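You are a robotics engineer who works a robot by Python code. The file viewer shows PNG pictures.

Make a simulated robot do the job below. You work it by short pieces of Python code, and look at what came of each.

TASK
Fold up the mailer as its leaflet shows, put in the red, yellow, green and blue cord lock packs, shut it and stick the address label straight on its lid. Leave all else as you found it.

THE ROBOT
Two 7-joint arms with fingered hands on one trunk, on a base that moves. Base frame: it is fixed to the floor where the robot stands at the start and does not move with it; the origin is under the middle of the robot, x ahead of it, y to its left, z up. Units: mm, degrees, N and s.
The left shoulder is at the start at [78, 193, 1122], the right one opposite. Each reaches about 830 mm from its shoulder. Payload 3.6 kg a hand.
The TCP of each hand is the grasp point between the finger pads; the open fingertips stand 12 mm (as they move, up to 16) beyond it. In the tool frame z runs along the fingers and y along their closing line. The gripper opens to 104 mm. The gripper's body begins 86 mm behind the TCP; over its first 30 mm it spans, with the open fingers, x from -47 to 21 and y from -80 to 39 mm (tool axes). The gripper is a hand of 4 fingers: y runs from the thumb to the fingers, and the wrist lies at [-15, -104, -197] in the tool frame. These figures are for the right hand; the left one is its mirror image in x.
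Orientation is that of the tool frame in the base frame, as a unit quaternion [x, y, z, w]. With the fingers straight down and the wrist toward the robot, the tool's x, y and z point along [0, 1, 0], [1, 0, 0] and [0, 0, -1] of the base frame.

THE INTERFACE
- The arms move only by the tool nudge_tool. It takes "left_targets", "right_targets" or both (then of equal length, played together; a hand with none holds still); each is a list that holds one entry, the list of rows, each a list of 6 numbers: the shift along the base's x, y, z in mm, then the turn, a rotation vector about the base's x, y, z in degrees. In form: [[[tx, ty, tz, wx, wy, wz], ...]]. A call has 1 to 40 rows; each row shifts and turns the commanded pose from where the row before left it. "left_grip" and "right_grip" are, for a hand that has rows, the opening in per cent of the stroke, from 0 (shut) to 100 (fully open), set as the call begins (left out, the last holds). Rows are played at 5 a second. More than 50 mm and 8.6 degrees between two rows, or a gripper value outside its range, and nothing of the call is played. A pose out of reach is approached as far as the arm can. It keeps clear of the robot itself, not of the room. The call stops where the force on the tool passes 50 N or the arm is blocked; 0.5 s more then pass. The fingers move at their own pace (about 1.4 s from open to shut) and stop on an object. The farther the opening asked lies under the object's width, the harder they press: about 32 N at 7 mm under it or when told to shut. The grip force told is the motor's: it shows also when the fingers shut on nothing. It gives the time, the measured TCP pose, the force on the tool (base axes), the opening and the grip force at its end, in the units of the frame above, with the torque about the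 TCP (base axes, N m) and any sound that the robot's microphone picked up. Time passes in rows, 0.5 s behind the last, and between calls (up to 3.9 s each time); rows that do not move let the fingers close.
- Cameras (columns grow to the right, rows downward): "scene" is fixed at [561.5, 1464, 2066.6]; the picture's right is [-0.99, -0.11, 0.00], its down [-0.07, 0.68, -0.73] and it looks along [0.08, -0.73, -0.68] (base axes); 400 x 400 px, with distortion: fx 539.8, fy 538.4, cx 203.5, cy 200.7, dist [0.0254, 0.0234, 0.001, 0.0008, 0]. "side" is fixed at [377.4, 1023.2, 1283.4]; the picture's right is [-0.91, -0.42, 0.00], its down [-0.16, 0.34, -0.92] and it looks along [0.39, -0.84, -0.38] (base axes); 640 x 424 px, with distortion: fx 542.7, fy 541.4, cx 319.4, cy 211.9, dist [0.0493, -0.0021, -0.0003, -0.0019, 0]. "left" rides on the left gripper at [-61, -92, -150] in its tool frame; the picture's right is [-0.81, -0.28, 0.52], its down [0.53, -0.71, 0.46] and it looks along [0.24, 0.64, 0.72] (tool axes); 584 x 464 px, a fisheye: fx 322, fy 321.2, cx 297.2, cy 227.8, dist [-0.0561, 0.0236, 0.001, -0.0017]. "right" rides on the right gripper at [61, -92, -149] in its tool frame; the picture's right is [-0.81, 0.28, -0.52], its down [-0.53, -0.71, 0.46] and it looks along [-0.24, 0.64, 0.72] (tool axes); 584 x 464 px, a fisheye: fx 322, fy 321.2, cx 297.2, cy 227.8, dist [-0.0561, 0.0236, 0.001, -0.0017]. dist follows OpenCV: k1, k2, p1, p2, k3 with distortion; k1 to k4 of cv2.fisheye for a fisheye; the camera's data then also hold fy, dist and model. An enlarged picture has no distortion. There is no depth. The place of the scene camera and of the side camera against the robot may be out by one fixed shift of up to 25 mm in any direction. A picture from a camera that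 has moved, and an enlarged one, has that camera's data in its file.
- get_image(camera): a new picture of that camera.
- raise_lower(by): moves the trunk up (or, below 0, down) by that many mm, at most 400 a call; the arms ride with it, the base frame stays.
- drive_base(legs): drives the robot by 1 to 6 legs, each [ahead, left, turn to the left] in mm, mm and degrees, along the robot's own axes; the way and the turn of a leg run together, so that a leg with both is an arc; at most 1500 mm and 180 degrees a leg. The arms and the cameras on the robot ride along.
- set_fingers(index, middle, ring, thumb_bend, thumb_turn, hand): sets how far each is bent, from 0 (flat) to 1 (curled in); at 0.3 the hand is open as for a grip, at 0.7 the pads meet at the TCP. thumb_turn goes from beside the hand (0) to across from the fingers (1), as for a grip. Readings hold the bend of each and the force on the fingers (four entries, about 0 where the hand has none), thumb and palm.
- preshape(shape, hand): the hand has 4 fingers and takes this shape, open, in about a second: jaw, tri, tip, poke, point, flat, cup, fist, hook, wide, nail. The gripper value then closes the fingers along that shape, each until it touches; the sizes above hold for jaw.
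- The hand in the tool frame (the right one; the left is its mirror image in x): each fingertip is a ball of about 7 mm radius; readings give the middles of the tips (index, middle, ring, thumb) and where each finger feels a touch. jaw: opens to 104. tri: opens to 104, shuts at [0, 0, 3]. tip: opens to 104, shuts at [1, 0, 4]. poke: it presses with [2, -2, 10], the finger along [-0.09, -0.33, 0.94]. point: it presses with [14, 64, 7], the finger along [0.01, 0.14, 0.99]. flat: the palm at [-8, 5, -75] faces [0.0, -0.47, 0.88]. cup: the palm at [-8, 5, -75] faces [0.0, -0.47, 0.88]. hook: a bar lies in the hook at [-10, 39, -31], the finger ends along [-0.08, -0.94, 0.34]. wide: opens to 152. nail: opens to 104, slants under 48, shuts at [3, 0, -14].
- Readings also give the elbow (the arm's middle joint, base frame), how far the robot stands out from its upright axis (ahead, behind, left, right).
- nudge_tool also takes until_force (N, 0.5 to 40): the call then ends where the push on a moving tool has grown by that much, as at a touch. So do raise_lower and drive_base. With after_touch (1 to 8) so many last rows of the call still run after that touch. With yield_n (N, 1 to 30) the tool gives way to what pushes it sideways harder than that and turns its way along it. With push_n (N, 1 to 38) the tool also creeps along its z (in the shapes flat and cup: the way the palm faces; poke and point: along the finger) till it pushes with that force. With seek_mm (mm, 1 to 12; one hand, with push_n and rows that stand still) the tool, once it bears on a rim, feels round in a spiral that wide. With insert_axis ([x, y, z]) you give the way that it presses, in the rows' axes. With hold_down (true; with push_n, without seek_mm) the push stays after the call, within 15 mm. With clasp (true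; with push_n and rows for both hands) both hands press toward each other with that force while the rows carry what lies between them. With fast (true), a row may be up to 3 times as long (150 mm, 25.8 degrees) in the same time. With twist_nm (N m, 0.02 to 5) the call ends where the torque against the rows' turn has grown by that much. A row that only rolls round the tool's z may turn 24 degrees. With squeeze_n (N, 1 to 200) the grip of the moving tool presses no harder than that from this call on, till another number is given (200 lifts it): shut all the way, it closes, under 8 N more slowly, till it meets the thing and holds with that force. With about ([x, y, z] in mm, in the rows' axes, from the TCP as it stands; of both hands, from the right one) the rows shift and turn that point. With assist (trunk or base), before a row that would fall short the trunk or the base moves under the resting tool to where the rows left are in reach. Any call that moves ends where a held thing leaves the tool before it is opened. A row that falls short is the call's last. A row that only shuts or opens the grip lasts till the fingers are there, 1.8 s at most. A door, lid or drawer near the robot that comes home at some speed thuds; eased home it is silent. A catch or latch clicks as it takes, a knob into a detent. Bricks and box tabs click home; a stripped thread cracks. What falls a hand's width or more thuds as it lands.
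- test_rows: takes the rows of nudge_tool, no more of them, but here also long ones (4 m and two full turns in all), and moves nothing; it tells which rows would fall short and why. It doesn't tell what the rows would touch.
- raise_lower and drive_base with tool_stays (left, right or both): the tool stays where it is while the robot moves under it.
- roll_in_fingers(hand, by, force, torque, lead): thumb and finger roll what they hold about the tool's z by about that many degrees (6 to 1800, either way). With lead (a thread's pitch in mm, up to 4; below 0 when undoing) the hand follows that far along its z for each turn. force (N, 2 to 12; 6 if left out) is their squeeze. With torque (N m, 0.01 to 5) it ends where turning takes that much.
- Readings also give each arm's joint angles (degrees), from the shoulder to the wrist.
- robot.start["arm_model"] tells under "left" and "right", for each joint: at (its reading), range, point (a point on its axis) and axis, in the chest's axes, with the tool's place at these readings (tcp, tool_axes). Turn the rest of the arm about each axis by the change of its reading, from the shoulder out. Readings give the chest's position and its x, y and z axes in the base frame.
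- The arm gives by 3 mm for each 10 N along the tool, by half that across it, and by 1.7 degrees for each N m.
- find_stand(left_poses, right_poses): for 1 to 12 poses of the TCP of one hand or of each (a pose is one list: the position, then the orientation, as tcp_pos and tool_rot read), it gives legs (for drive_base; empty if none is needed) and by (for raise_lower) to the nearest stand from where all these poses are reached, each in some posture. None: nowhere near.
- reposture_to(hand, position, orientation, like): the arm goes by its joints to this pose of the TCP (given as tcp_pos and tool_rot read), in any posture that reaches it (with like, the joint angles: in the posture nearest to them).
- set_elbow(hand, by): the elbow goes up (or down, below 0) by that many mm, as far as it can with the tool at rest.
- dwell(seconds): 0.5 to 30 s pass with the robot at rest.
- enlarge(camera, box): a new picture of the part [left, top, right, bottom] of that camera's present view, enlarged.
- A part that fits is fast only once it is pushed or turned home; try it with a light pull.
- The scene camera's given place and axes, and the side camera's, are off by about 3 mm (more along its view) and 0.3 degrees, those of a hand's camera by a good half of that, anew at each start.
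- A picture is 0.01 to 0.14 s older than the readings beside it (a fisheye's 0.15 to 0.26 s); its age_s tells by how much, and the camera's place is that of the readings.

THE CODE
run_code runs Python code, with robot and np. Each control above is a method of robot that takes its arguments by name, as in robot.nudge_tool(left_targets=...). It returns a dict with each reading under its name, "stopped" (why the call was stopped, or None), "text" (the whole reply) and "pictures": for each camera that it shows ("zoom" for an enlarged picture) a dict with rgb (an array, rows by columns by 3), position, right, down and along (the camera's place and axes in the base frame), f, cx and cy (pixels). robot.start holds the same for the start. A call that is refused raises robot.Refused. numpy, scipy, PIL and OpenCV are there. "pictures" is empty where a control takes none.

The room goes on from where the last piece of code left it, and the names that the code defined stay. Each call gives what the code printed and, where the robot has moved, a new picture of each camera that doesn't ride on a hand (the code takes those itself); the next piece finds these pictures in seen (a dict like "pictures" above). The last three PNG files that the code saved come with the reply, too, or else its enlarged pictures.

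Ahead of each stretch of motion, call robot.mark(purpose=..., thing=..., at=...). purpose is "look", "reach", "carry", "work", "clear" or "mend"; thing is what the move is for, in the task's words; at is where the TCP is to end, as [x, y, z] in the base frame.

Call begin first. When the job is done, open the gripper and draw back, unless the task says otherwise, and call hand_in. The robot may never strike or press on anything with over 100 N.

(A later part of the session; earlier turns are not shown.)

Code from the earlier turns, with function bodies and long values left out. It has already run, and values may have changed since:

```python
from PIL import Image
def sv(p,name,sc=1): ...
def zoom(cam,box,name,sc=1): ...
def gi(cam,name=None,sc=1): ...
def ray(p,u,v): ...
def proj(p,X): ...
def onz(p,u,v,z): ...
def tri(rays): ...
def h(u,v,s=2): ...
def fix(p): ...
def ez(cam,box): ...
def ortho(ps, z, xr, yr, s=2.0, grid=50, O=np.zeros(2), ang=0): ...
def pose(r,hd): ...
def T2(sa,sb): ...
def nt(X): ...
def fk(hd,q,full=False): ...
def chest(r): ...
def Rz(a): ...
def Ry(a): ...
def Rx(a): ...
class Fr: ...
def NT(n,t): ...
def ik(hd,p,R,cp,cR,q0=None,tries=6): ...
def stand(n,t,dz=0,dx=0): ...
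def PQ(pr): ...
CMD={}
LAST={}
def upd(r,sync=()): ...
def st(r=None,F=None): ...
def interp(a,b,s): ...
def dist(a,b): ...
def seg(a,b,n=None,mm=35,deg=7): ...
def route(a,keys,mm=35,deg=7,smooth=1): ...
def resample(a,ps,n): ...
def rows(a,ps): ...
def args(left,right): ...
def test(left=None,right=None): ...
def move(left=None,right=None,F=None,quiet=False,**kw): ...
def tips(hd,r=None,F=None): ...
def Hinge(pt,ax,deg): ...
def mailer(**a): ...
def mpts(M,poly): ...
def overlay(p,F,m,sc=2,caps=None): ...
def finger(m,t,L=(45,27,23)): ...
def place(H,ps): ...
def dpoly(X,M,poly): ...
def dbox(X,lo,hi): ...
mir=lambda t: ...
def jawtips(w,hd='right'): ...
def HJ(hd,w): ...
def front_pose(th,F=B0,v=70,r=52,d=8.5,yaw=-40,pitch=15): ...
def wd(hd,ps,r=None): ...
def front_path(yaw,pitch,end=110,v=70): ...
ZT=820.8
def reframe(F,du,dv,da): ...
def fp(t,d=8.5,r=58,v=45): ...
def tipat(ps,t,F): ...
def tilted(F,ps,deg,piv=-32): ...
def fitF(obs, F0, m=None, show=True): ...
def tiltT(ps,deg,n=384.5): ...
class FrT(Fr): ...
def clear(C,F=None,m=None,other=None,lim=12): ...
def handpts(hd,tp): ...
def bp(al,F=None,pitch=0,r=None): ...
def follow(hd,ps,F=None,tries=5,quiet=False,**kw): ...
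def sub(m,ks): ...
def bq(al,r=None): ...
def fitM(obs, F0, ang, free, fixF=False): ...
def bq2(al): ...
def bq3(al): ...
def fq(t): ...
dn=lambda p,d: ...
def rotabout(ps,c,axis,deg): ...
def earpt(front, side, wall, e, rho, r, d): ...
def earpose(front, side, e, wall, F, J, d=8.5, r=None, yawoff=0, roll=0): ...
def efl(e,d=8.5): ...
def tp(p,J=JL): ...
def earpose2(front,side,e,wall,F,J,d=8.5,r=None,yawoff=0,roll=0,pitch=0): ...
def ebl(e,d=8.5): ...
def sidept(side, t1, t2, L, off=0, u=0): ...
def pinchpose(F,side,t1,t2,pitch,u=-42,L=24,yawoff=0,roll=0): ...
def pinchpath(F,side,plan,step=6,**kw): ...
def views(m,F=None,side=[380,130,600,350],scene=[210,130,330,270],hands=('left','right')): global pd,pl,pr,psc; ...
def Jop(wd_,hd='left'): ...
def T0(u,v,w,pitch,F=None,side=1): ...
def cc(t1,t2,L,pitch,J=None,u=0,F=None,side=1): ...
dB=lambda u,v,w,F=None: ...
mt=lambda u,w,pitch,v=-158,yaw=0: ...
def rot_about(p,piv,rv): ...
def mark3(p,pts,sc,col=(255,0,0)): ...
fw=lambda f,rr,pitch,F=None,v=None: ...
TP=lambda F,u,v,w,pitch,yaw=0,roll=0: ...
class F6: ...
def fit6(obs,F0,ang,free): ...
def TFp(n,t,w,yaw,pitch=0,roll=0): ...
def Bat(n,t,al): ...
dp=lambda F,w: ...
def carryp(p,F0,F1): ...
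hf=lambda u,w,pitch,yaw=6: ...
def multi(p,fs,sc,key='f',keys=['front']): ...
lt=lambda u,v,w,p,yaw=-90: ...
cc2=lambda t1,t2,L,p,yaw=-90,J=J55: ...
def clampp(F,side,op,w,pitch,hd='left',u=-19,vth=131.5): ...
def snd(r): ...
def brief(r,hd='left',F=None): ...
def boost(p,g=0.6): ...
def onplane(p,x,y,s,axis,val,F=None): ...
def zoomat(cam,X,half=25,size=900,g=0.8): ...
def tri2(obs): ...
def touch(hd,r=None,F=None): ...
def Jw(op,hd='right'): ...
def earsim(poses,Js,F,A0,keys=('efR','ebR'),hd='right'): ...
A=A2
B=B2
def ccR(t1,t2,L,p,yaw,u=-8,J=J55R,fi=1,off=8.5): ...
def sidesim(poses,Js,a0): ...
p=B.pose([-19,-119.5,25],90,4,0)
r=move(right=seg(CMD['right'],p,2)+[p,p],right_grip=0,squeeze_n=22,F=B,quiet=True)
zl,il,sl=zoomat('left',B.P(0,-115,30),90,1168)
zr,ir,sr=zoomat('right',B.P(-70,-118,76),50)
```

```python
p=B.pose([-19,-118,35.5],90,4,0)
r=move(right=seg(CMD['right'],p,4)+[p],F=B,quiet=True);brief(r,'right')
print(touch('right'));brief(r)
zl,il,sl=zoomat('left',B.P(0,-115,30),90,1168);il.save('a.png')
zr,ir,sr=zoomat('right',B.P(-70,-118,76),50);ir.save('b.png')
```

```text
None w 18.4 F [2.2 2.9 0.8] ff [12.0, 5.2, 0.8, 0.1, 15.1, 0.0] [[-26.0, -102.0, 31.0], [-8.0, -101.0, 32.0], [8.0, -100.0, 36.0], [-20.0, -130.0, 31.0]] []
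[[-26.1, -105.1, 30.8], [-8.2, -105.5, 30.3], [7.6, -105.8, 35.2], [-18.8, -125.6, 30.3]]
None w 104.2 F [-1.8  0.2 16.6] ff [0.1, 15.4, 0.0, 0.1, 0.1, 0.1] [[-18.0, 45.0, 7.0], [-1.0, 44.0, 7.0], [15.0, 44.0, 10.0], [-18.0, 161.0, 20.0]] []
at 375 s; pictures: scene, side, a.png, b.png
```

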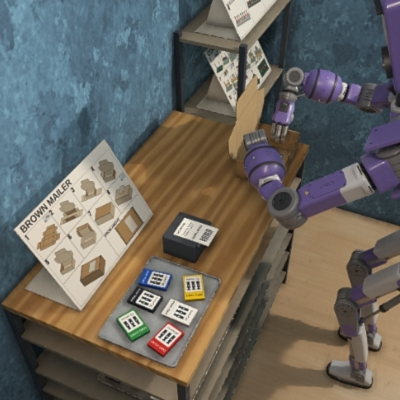

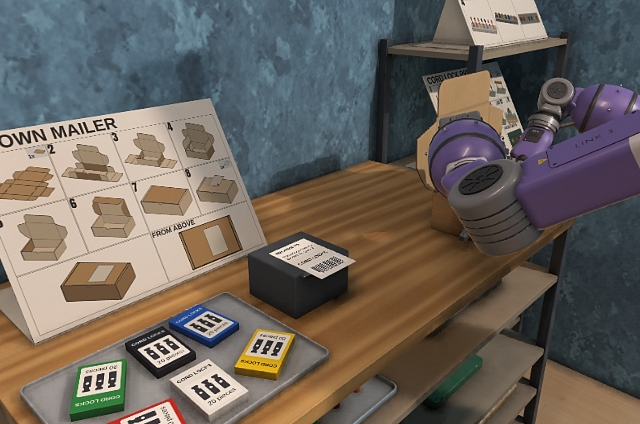

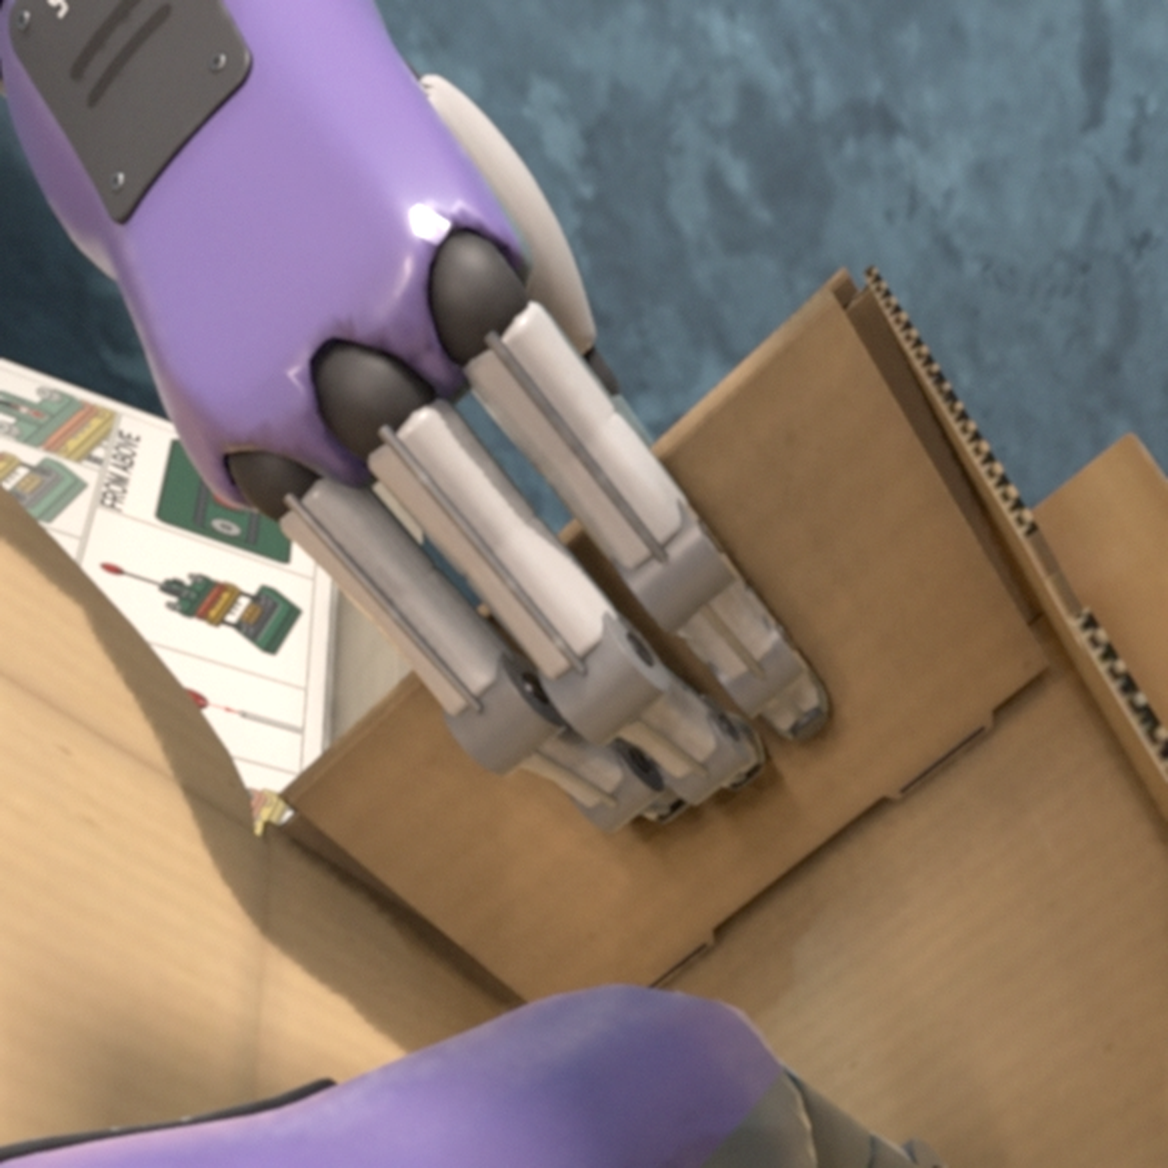

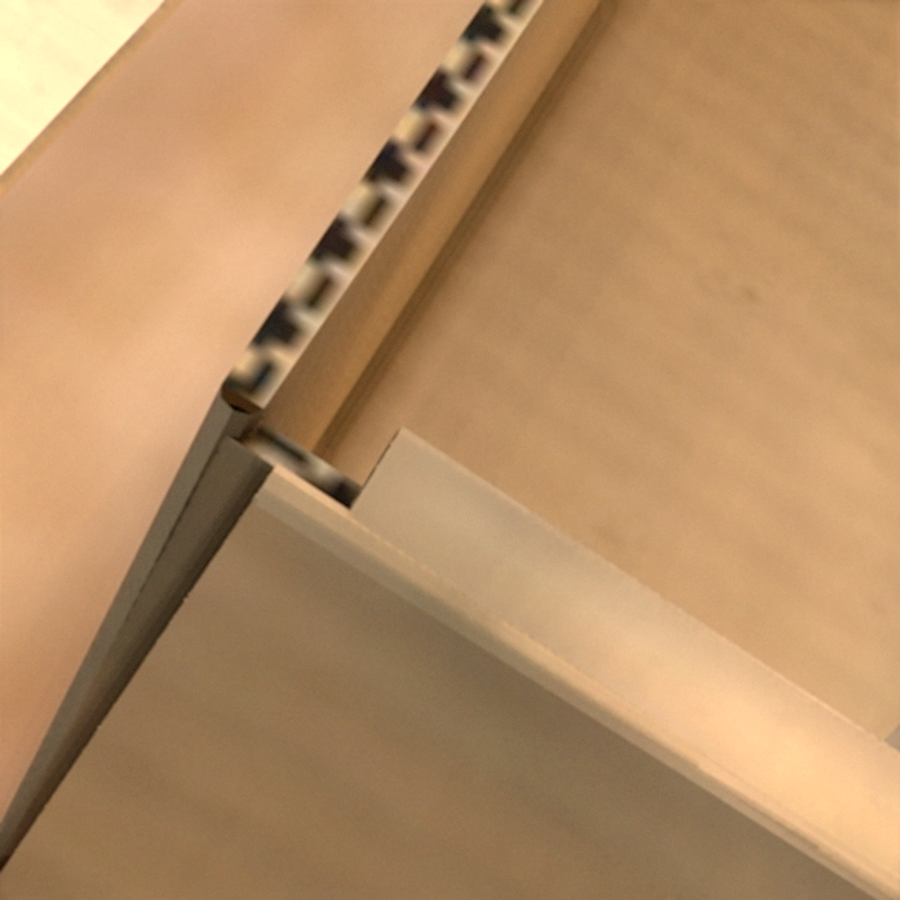

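```python
p=B.pose([-19,-118.5,37],90,4,0)
r=move(right=seg(CMD['right'],p,2)+[p,p,p],right_grip=0,squeeze_n=200,F=B,quiet=True);brief(r,'right')
print(touch('right'));brief(r)
zl,il,sl=zoomat('left',B.P(0,-115,30),90,1168);il.save('a.png')
zr,ir,sr=zoomat('right',B.P(-70,-118,76),50);ir.save('b.png')
```

```text
None w 9.0 F [-0.7 -2.1  0.2] ff [14.8, 7.4, 1.0, 0.0, 24.4, 0.1] [[-21.0, -111.0, 32.0], [-8.0, -109.0, 33.0], [9.0, -109.0, 37.0], [-16.0, -129.0, 33.0]] []
[[-21.1, -115.4, 32.8], [-7.5, -115.0, 33.1], [9.0, -114.5, 37.3], [-15.4, -124.2, 32.7]]
None w 104.8 F [-2.4  1.4 15.6] ff [0.1, 15.1, 0.1, 0.0, 0.1, 0.0] [[-18.0, 45.0, 7.0], [-1.0, 44.0, 6.0], [15.0, 44.0, 9.0], [-18.0, 161.0, 20.0]] []
at 376 s; pictures: scene, side, a.png, b.png
```

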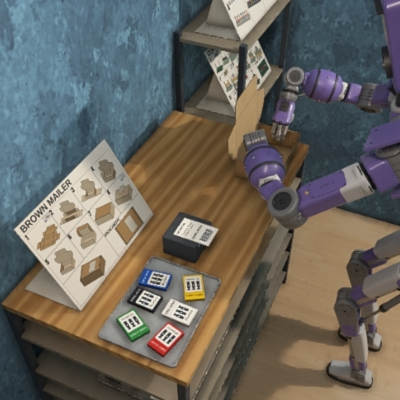

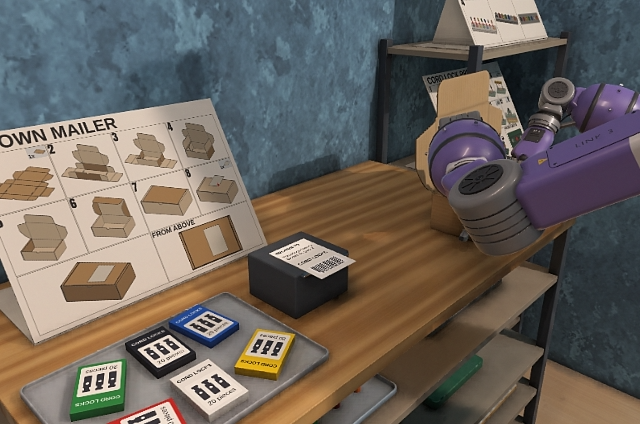

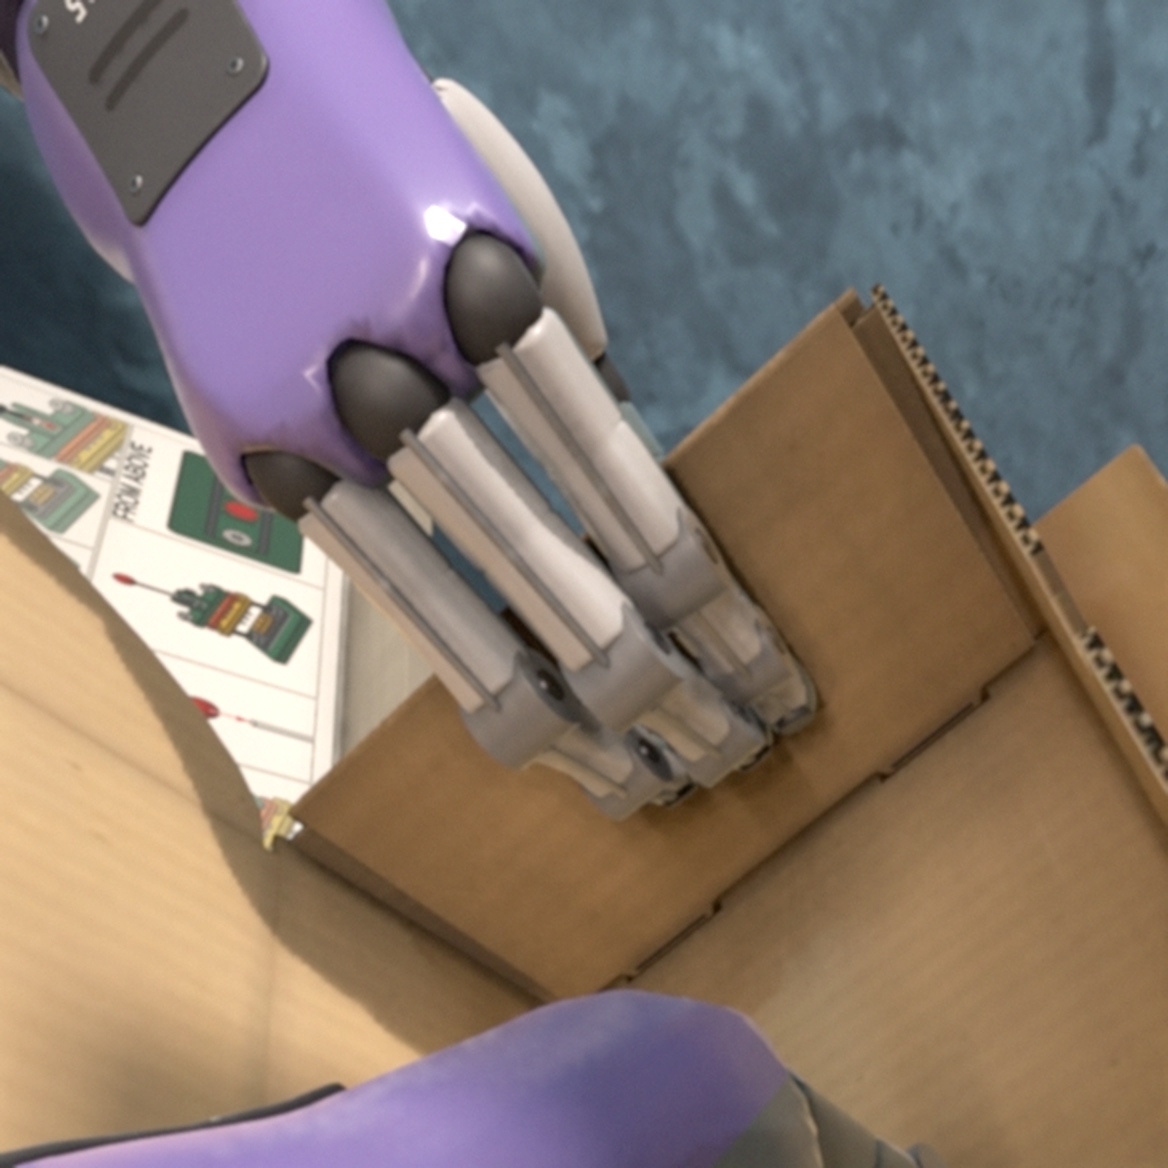

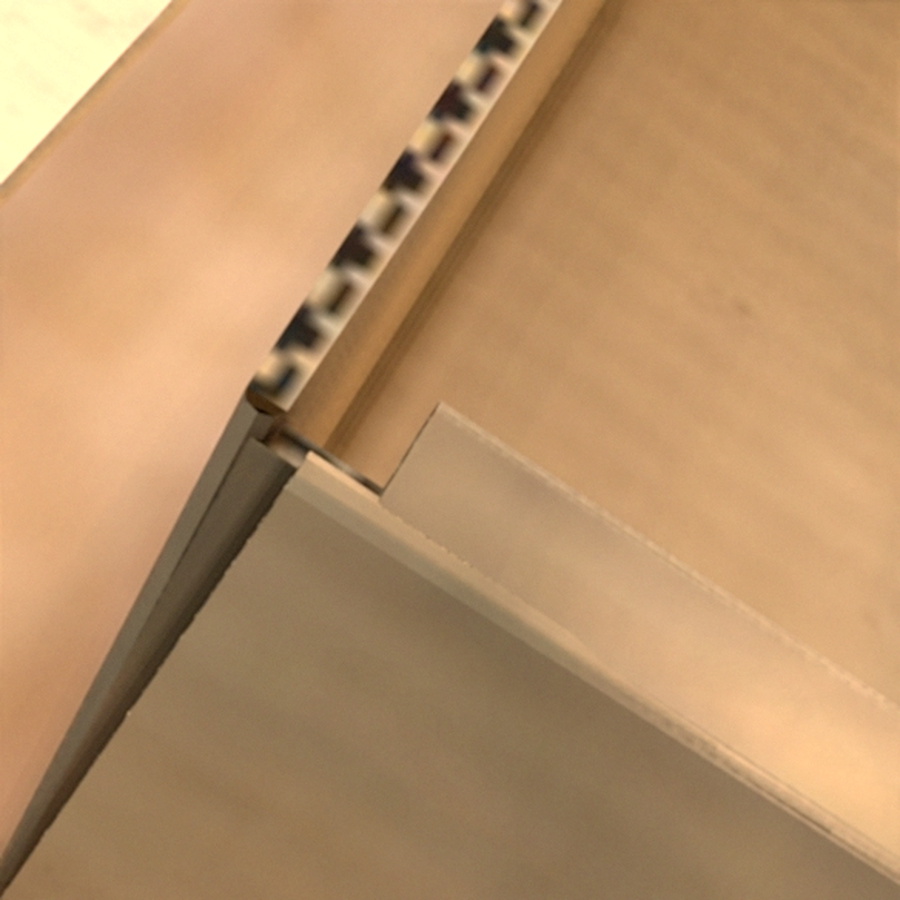

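```python
r=LAST['r']
HRnow=place(handpts('right',r['right_fingertips']),pose(r,'right'))
print('right elbow',B.inv(np.array(r['right_elbow'])),'wrist',B.inv(CMD['right'][0]+CMD['right'][1].apply([-15,-104,-197])))
PKL=np.array([[2.1,3.0,4.1],[-8.5,-3.5,-41.7],[-24.4,-7.6,-50.7],[10.0,1.2,-38.1]])*[-1,1,1];HPL=handpts('left',PKL)
c=CMD['left'];mm_=mailer(**dict(A,sR=90,iR=180,efR=90,ebR=90,b=86,f=86))
k1=(c[0]+dB(0,6,50),c[1]);k2=B.pose([-22,85,122],-72,-3,0)
p1=route(c,[k1,k2],mm=30,deg=8)
tgt=B.pose([-62,-115,93],-5,35,0,tip=PKL[0])
p2=route(k2,[B.pose([-55,-20,130],-35,15,0),(tgt[0]+dB(-5,14,20),tgt[1]),(tgt[0],tgt[1],14)],mm=38,deg=8)
for p in p1: print(clear(place(handpts('left',r['left_fingertips']),p),B,mm_,HRnow,lim=8))
for p in p2: print(clear(place(HPL,p),B,mm_,HRnow,lim=8))
print('left wrist',B.inv(tgt[0]+tgt[1].apply([15,-104,-197])),'cam',B.inv(tgt[0]+tgt[1].apply([-61,-92,-150])))
print(robot.test_rows(**args(p1+p2+[(tgt[0]+dB(0,0,-25),tgt[1])],None)[0])['text'][:300])
```

```text
right elbow [-289.2 -278.5  180.7] wrist [  -4.  -236.   226.3]
[]
[]
[]
[]
[]
[]
[]
[]
[]
[]
[]
[]
['OTHER:indexD 35']
['OTHER:indexD 25']
['OTHER:indexD 19']
['OTHER:indexD 18']
['OTHER:indexD 20']
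['OTHER:middleP 12']
left wrist [-262.7  -80.3  196.4] cam [-232.7 -159.2  164.7]
every row is in reach
left fingertips at the last pose, as now bent (base frame): [[434.0, -208.0, 924.0], [441.0, -192.0, 924.0], [446.0, -177.0, 927.0], [346.0, -166.0, 858.0]]
at 376 s; pictures: scene, side
```

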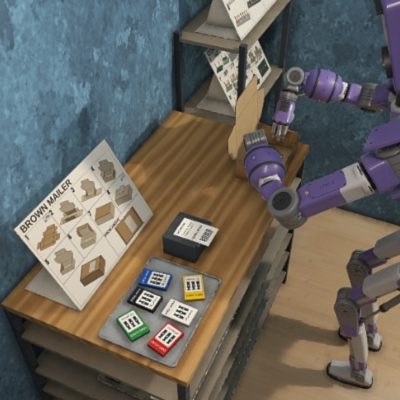

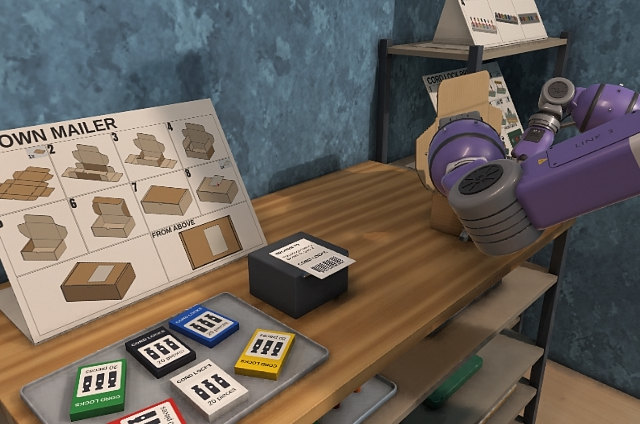

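```python
robot.mark(purpose='reach',thing='mailer right side wall',at=list(map(float,tgt[0])))
pR=B.pose([-19,-118.5,30],90,4,0)
c=CMD['left'];p1=[c,(c[0]+dB(0,1,8),c[1])]+route(c,[k1,k2],mm=30,deg=8)
r=move(left=p1,right=seg(CMD['right'],pR,2)+[pR]*(len(p1)-2),F=B,quiet=True);brief(r,'right')
if r['stopped'] is None:
    r=robot.preshape(shape='poke',hand='left');LAST['r']=r;print(r['left_fingertips'])
    r=follow('left',p2,F=B,quiet=True);brief(r);brief(r,'right');print(touch('right'))
zl,il,sl=zoomat('left',B.P(-62,-116,82),70);il.save('a.png')
zr,ir,sr=zoomat('right',B.P(-62,-116,82),50);ir.save('b.png')
```

```text
None w 9.1 F [-1.9 -1.5  6.6] ff [15.9, 8.7, 2.0, 0.0, 27.6, 0.1] [[-22.0, -109.0, 33.0], [-8.0, -108.0, 34.0], [10.0, -108.0, 35.0], [-16.0, -127.0, 32.0]] []
[[-2.3, 1.0, 2.4], [9.8, -3.0, -42.3], [25.1, -6.8, -49.1], [-12.9, -0.1, -36.4]]
None w 0.0 F [ 0.4 -0.9  0.5] ff [0.1, 0.0, 0.1, 0.0, 0.1, 0.0] [[-66.0, -112.0, 92.0], [-96.0, -99.0, 130.0], [-103.0, -82.0, 135.0], [-94.0, -113.0, 124.0]] []
None w 7.7 F [ 1.7 -1.7  5.7] ff [15.6, 7.3, 3.3, 0.0, 27.4, 0.0] [[-23.0, -108.0, 32.0], [-5.0, -108.0, 33.0], [10.0, -107.0, 37.0], [-17.0, -127.0, 32.0]] []
[[-23.4, -112.2, 31.4], [-5.1, -112.0, 33.3], [9.5, -112.8, 37.2], [-17.6, -120.8, 31.1]]
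at 383 s; pictures: scene, side, a.png, b.png
```

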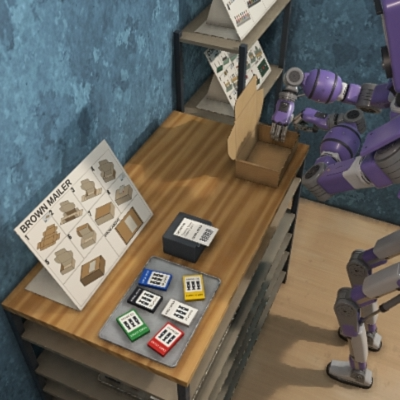

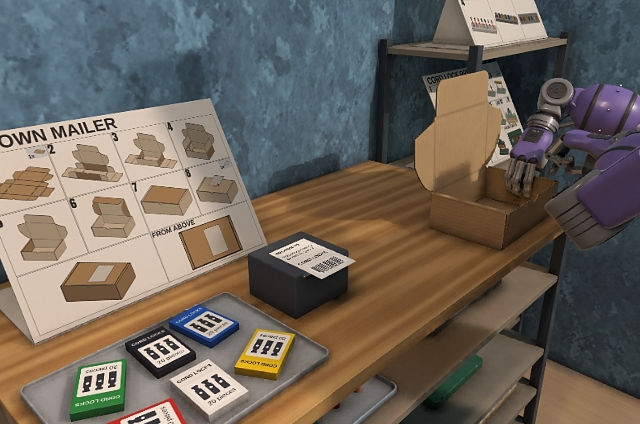

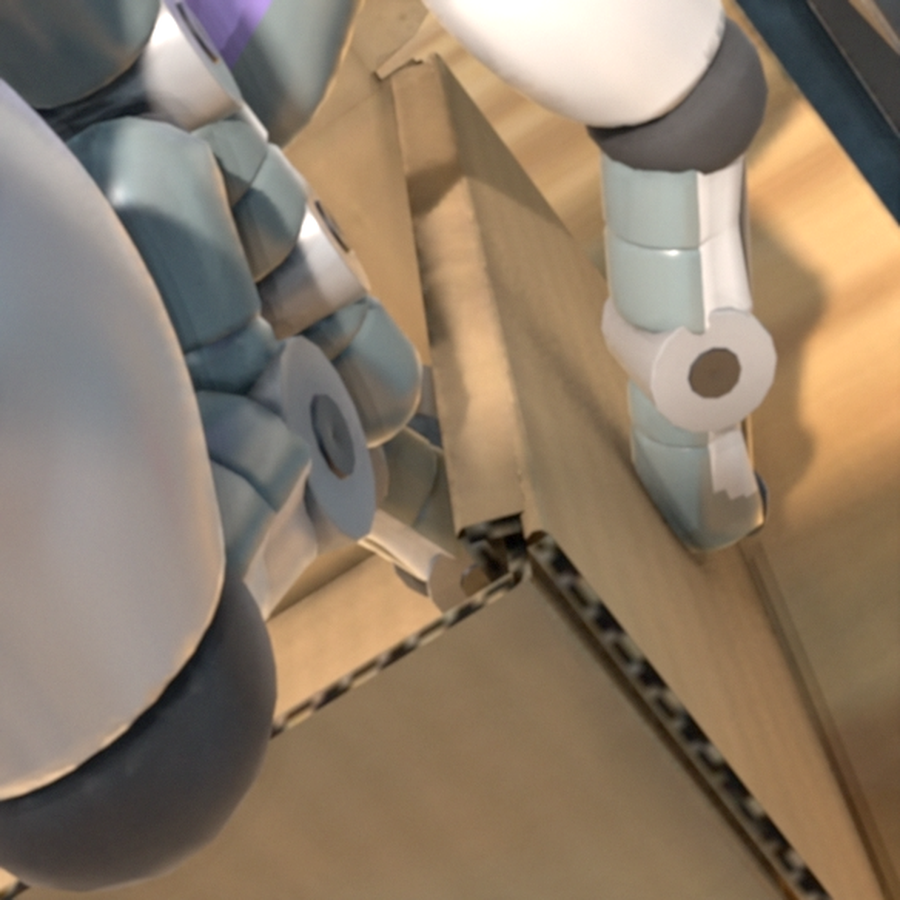

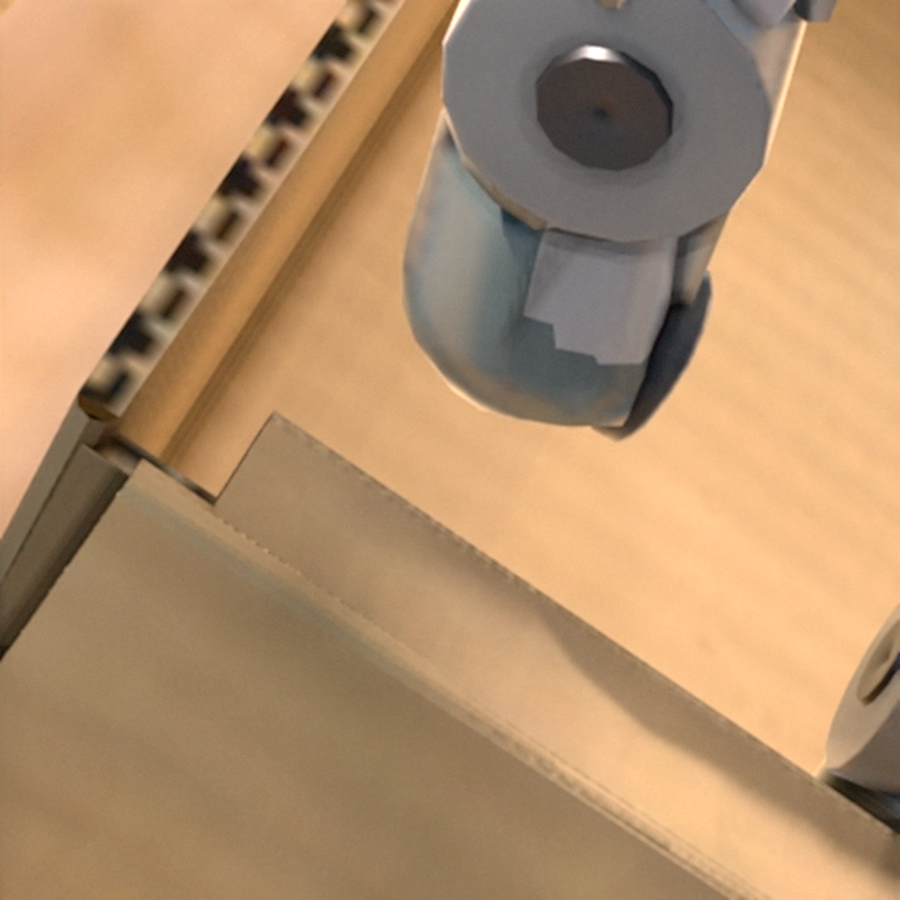

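```python
print('tip',tri2([(zl,380,385,sl),(zr,535,312,sr)]),'ridge',tri2([(zl,457,530,sl),(zr,275,412,sr)]),'outer',tri2([(zl,521,514,sl),(zr,216,503,sr)]));st(F=B)
```

```text
tip [ -64.1 -113.3   89.8] ridge [ -71.  -112.5   74.8] outer [ -71.1 -118.6   72.8]
stopped: None | t 382.8 | sound None
left pos [ -67.7 -109.8   93.3] err [-0.3  2.9 -1.3] rot err [0.2 0.2 0. ] F [ 0.4 -0.9  0.5] w 0.0 poke
    q [66.8, -13.6, -87.8, 93.1, -31.7, -99.8, 78.1] ff [0.1, 0.0, 0.1, 0.0, 0.1, 0.0]
right pos [ -17.3 -117.3   34. ] err [1.9 0.7 4. ] rot err [ 0.1 -0.6  0. ] F [ 1.7 -1.7  5.7] w 7.7 wide
    q [57.9, 41.4, -22.9, 84.9, 87.7, -91.0, -73.2] ff [15.6, 7.3, 3.3, 0.0, 27.4, 0.0]
at 383 s; pictures: none, as the robot has not moved
```

```python
c=CMD['left'];p1=(c[0]+dB(4,1,-5),c[1]);p2=(c[0]+dB(4,1,-20),c[1])
robot.mark(purpose='work',thing='mailer right side wall',at=list(map(float,p2[0])))
r=move(left=[p1]+seg(p1,p2,4),F=B,quiet=True);brief(r);print(touch('left'))
tl=touch('left')[0]
if tl and -118<tl[1]<-110.5:
    p3=(p2[0]+dB(-1,0.5,-10),c[1]);pR=B.pose([-18,-117.5,31],90,4,0)
    r=move(left=seg(p2,p3,4)+[p3],right=[pR]*5,right_grip=0,squeeze_n=7,F=B,quiet=True);brief(r);brief(r,'right');print(touch('left'),touch('right'))
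zl,il,sl=zoomat('left',B.P(-62,-116,82),70);il.save('a.png')
zr,ir,sr=zoomat('right',B.P(-62,-116,82),50);ir.save('b.png')
```

```text
None w 0.0 F [-3.3  2.3 13.1] ff [14.1, 0.1, 0.1, 0.0, 0.0, 0.0] [[-62.0, -114.0, 79.0], [-95.0, -99.0, 117.0], [-102.0, -82.0, 121.0], [-93.0, -114.0, 111.0]] []
[[-59.5, -115.5, 75.0], None, None, None]
None w 0.0 F [-5.4  3.6 26.7] ff [27.9, 0.1, 0.0, 0.0, 0.0, 0.0] [[-63.0, -112.0, 77.0], [-97.0, -98.0, 114.0], [-104.0, -81.0, 118.0], [-95.0, -113.0, 109.0]] ['heard: click, click']
None w 11.7 F [ 0.6 -3.4  2. ] ff [1.9, 0.5, 0.1, 0.1, 4.9, 0.1] [[-24.0, -106.0, 32.0], [-5.0, -106.0, 31.0], [11.0, -104.0, 35.0], [-16.0, -127.0, 31.0]] ['heard: click, click']
[[-58.7, -115.5, 73.3], None, None, None] [[-22.8, -112.7, 32.1], [-5.4, -113.3, 32.6], None, [-15.9, -122.7, 31.8]]
at 386 s; pictures: scene, side, a.png, b.png
```

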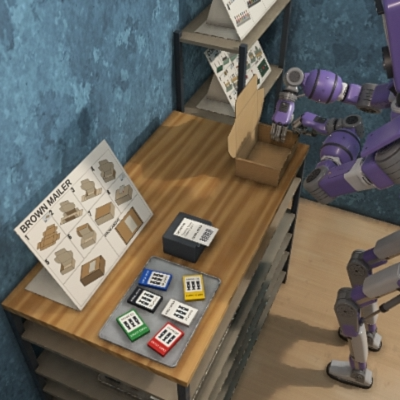

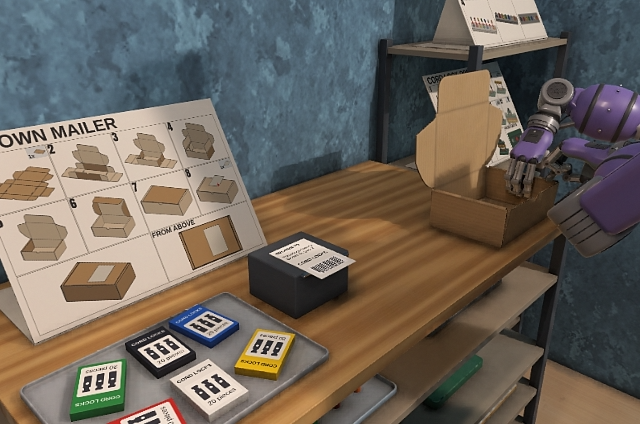

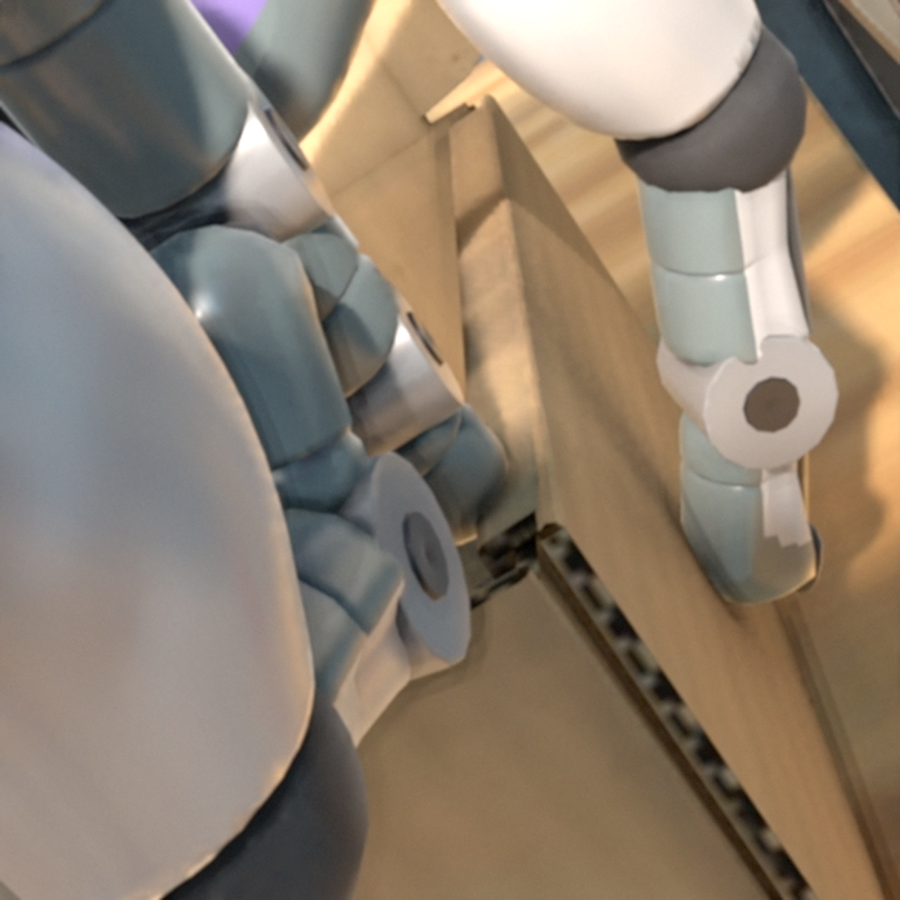

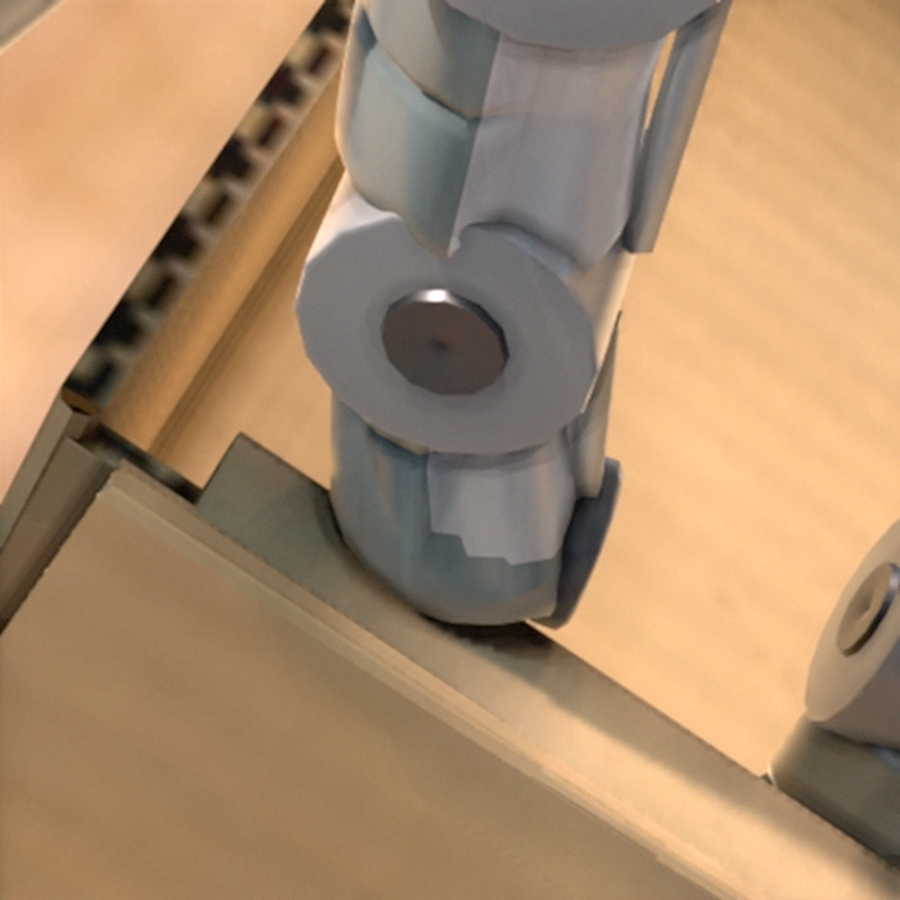

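```python
zs=ez('side',[0,90,280,350]);boost(zs,1).resize((1280,int(1280*zs['rgb'].shape[0]/zs['rgb'].shape[1])),Image.LANCZOS).save('a.png')
zt=ez('side',[10,270,340,424]);print(zt['rgb'].shape);Image.fromarray(zt['rgb']).resize((1600,int(1600*zt['rgb'].shape[0]/zt['rgb'].shape[1])),Image.LANCZOS).save('b.png')
zc=ez('scene',[95,250,225,380]);Image.fromarray(zc['rgb']).resize((1200,1200),Image.LANCZOS).save('c.png')
```

```text
(422, 640, 3)
at 386 s; pictures: a.png, b.png, c.png
```

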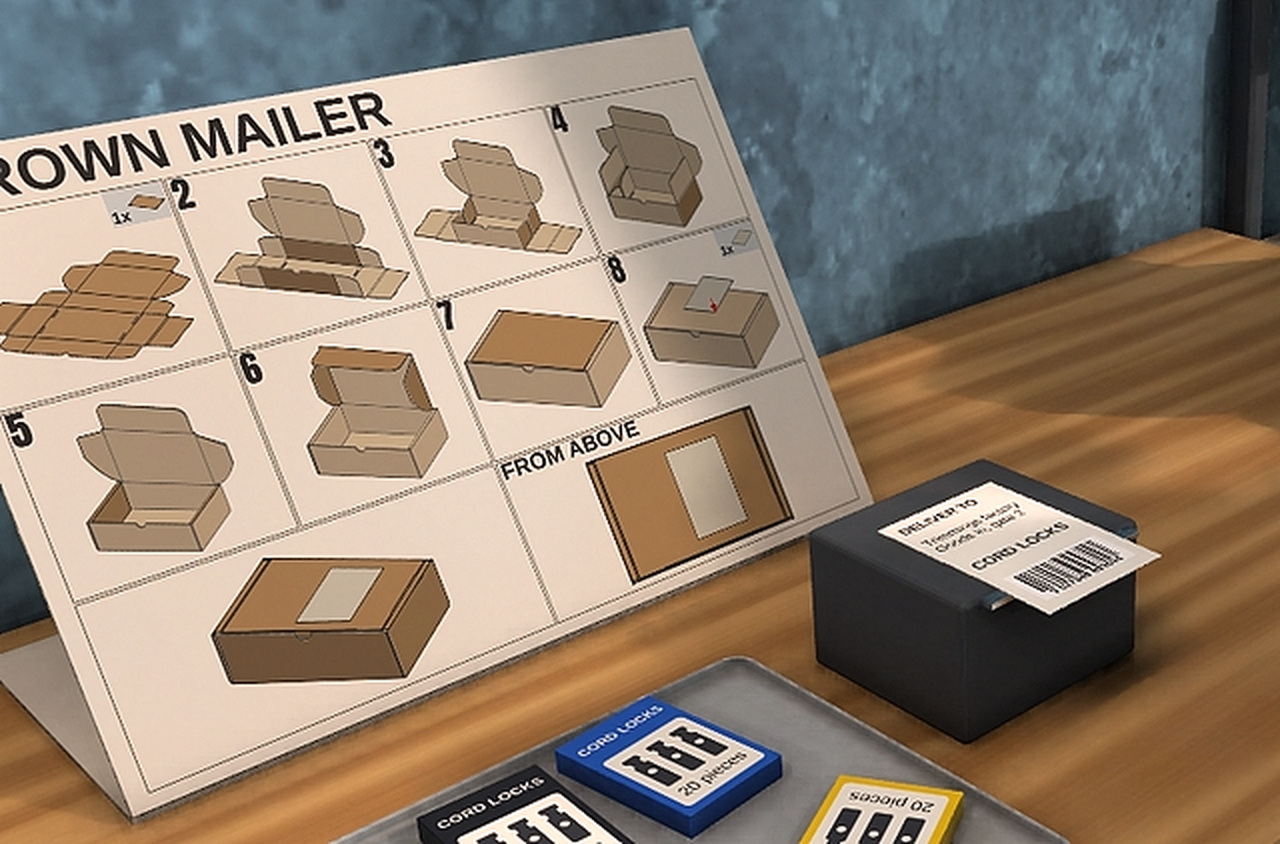

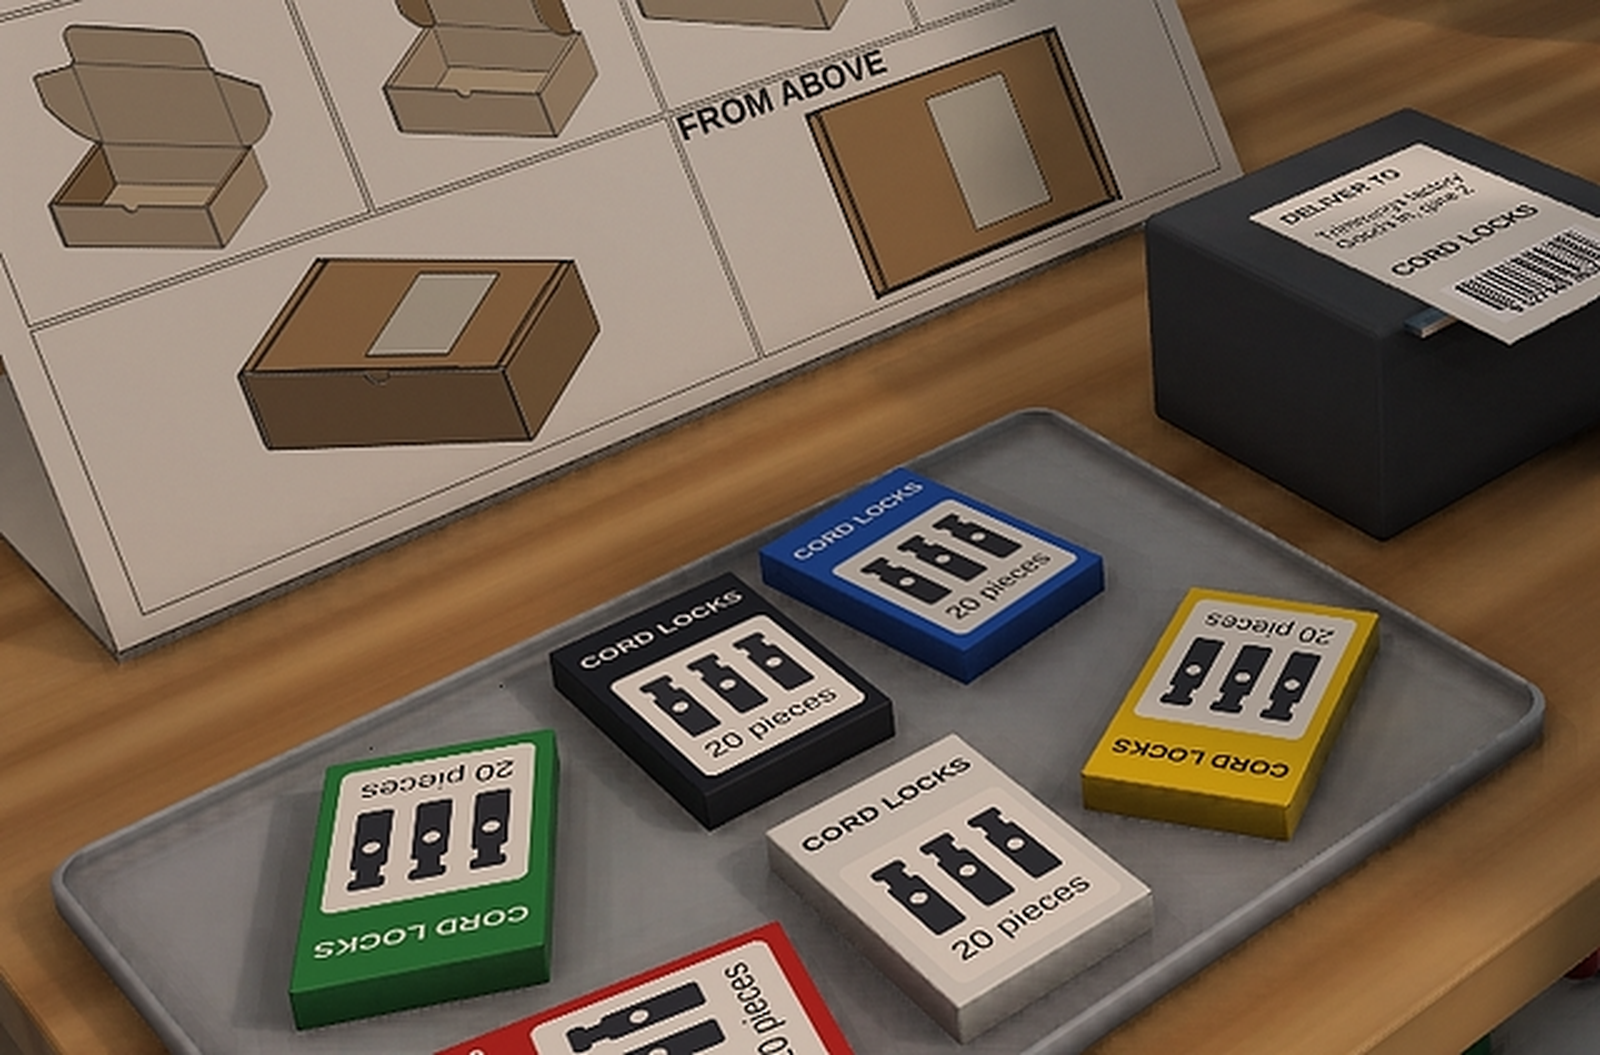

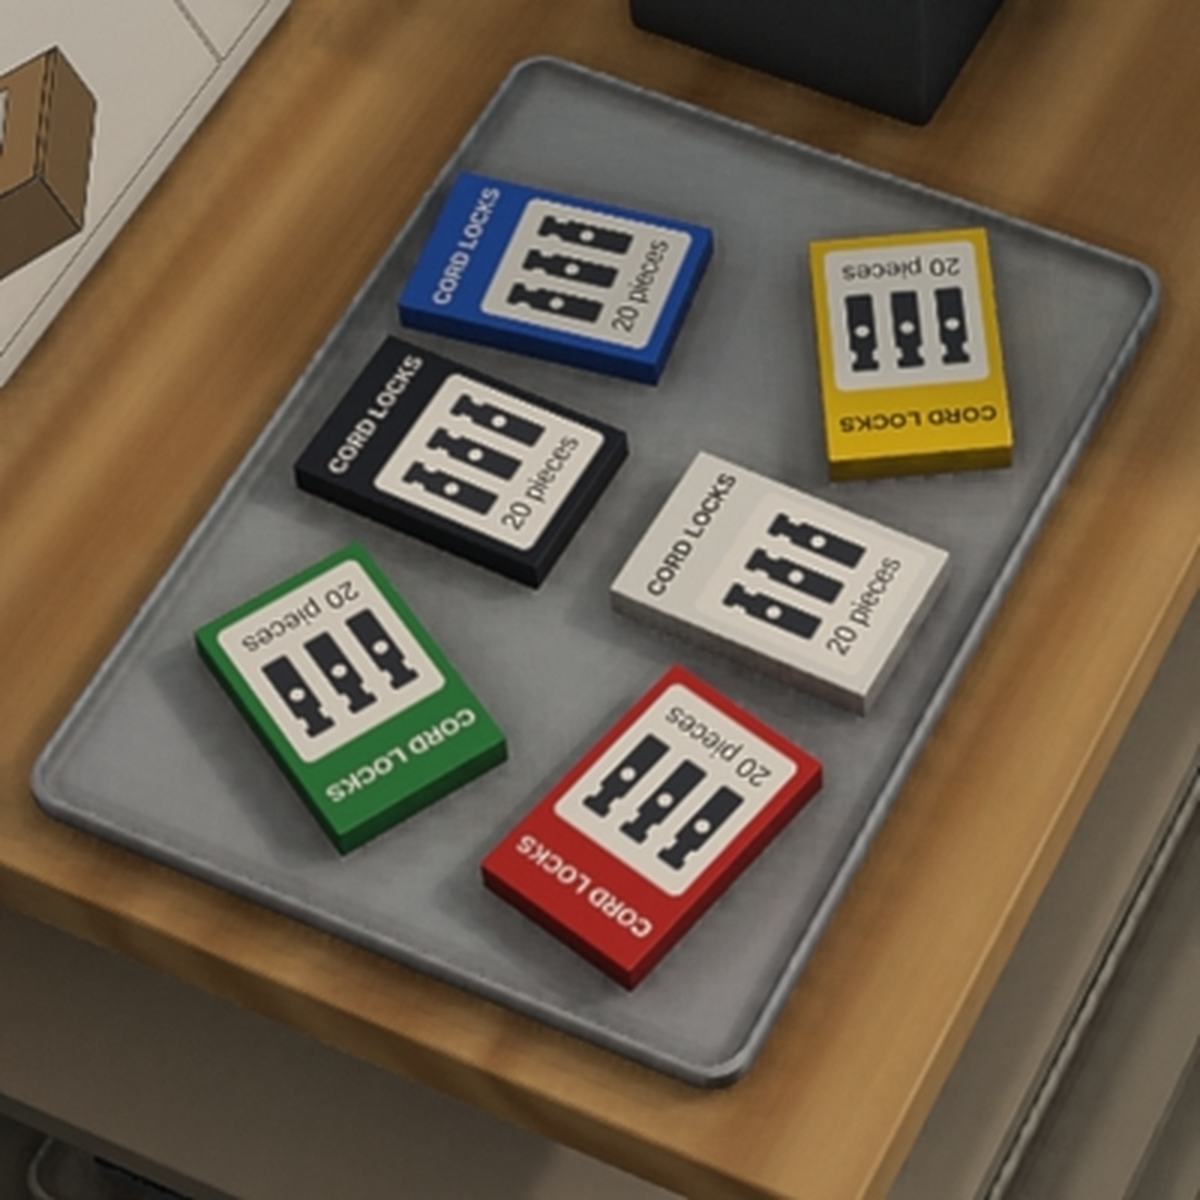

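```python
def tri3(obs):
    M=np.zeros((3,3));y=np.zeros(3);L=[]
    for p,u,v,s in obs:
        o,d=ray(p,*h(u,v,s));d=d/np.linalg.norm(d);P=np.eye(3)-np.outer(d,d);M+=P;y+=P@o;L.append((P,o))
    X=np.linalg.solve(M,y);return X,max(np.linalg.norm(P@(X-o)) for P,o in L)
SC=dict(blue=[(463,171),(713,225),(659,364),(400,304)],yellow=[(810,241),(987,228),(1013,446),(830,463)],green=[(357,541),(506,742),(341,836),(196,635)],red=[(678,665),(823,768),(633,972),(483,868)],black=[(392,335),(628,432),(539,568),(297,467)],white=[(703,452),(948,553),(862,697),(612,587)])
SD=dict(blue=[(903,467),(1104,556),(968,654),(760,551)],yellow=[(1192,587),(1380,610),(1288,807),(1083,773)],green=[(555,729),(548,949),(291,993),(327,766)],red=[(778,921)],black=[(737,572),(891,700),(707,793),(551,653)],white=[(955,733),(1152,890),(958,1010),(766,829)])
PK_={}
for k in SC:
    T=[tri3([(zc,*a,3),(zt,*b,2.5)]) for a,b in zip(SC[k],SD[k])]
    z=np.mean([t[0][2] for t in T])
    C=np.array([nt(onz(zc,*h(*a,3),z))[:2] for a in SC[k]])
    e=[np.linalg.norm(C[i]-C[(i+1)%4]) for i in range(4)]
    i=0 if e[0]>e[1] else 1
    d=(C[i+1]-C[i])+(C[(i+2)%4]-C[(i+3)%4]);ang=np.degrees(np.arctan2(d[1],d[0]));ang=(ang+90)%180-90
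    PK_[k]=dict(c=C.mean(0),ang=ang,z=z,C=C)
    print(k,'centre n,t',C.mean(0).round(1),'long axis',round(ang,1),'z',round(z,1),np.round([t[0][2] for t in T],1),'res',np.round([t[1] for t in T],1),'edges',np.round(e,1))
print('tray',[nt(onz(zc,*h(*a,3),ZT+12))[:2].round(0) for a in[(530,45),(1175,270),(735,1095),(15,795)]])
print('bottom edge z',[tri3([(zc,*a,3),(zt,*b,2.5)])[0][2].round(1) for a,b in[((657,384),(968,684)),((1012,466),(1287,839)),((343,854),(297,1029)),((538,588),(709,830))]])
print('tray rim',tri3([(zc,1157,288,3),(zt,1541,700,2.5)]))
ll=gi('side');print('leaflet corners',[nt(onz(zt,*h(*a,2.5),ZT))[:2].round(0) for a in[(120,658),(1245,180)]])
```

```text
blue centre n,t [604.3 719.6] long axis 8.7 z 840.4 [840.3 840.3 840.  840.9] res [0.7 1.2 1.1 0.8] edges [83.5 56.6 84.8 55.7]
yellow centre n,t [491.1 702.4] long axis -60.2 z 841.1 [840.4 842.2 840.6 841. ] res [1.  0.7 1.1 0.5] edges [55.8 84.9 55.5 86. ]
green centre n,t [586.1 882.4] long axis -30.1 z 841.1 [840.3 839.1 842.2 842.6] res [0.5 0.2 0.5 0.1] edges [85.5 54.1 83.4 55.1]
red centre n,t [485.  885.4] long axis 76.7 z 842.5 [842.5] res [0.8] edges [55.3 82.7 54.8 84.8]
black centre n,t [596.6 794.9] long axis -1.8 z 841.6 [839.7 841.9 843.  842. ] res [0.2 1.  0.6 0.5] edges [83.4 54.9 83.8 55.4]
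white centre n,t [489.8 795.2] long axis -2.5 z 841.5 [842.  840.5 840.4 843.1] res [0.7 0.9 1.  0.8] edges [82.9 55.9 83.7 54.8]
tray [array([659., 637.]), array([430., 636.]), array([428., 949.]), array([658., 949.])]
bottom edge z [np.float64(829.6), np.float64(831.0), np.float64(831.7), np.float64(830.9)]
tray rim (array([612.1, 482.6, 838.5]), np.float64(0.05206195835180799))
leaflet corners [array([755., 895.]), array([754., 468.])]
at 386 s; pictures: none, as the robot has not moved
```

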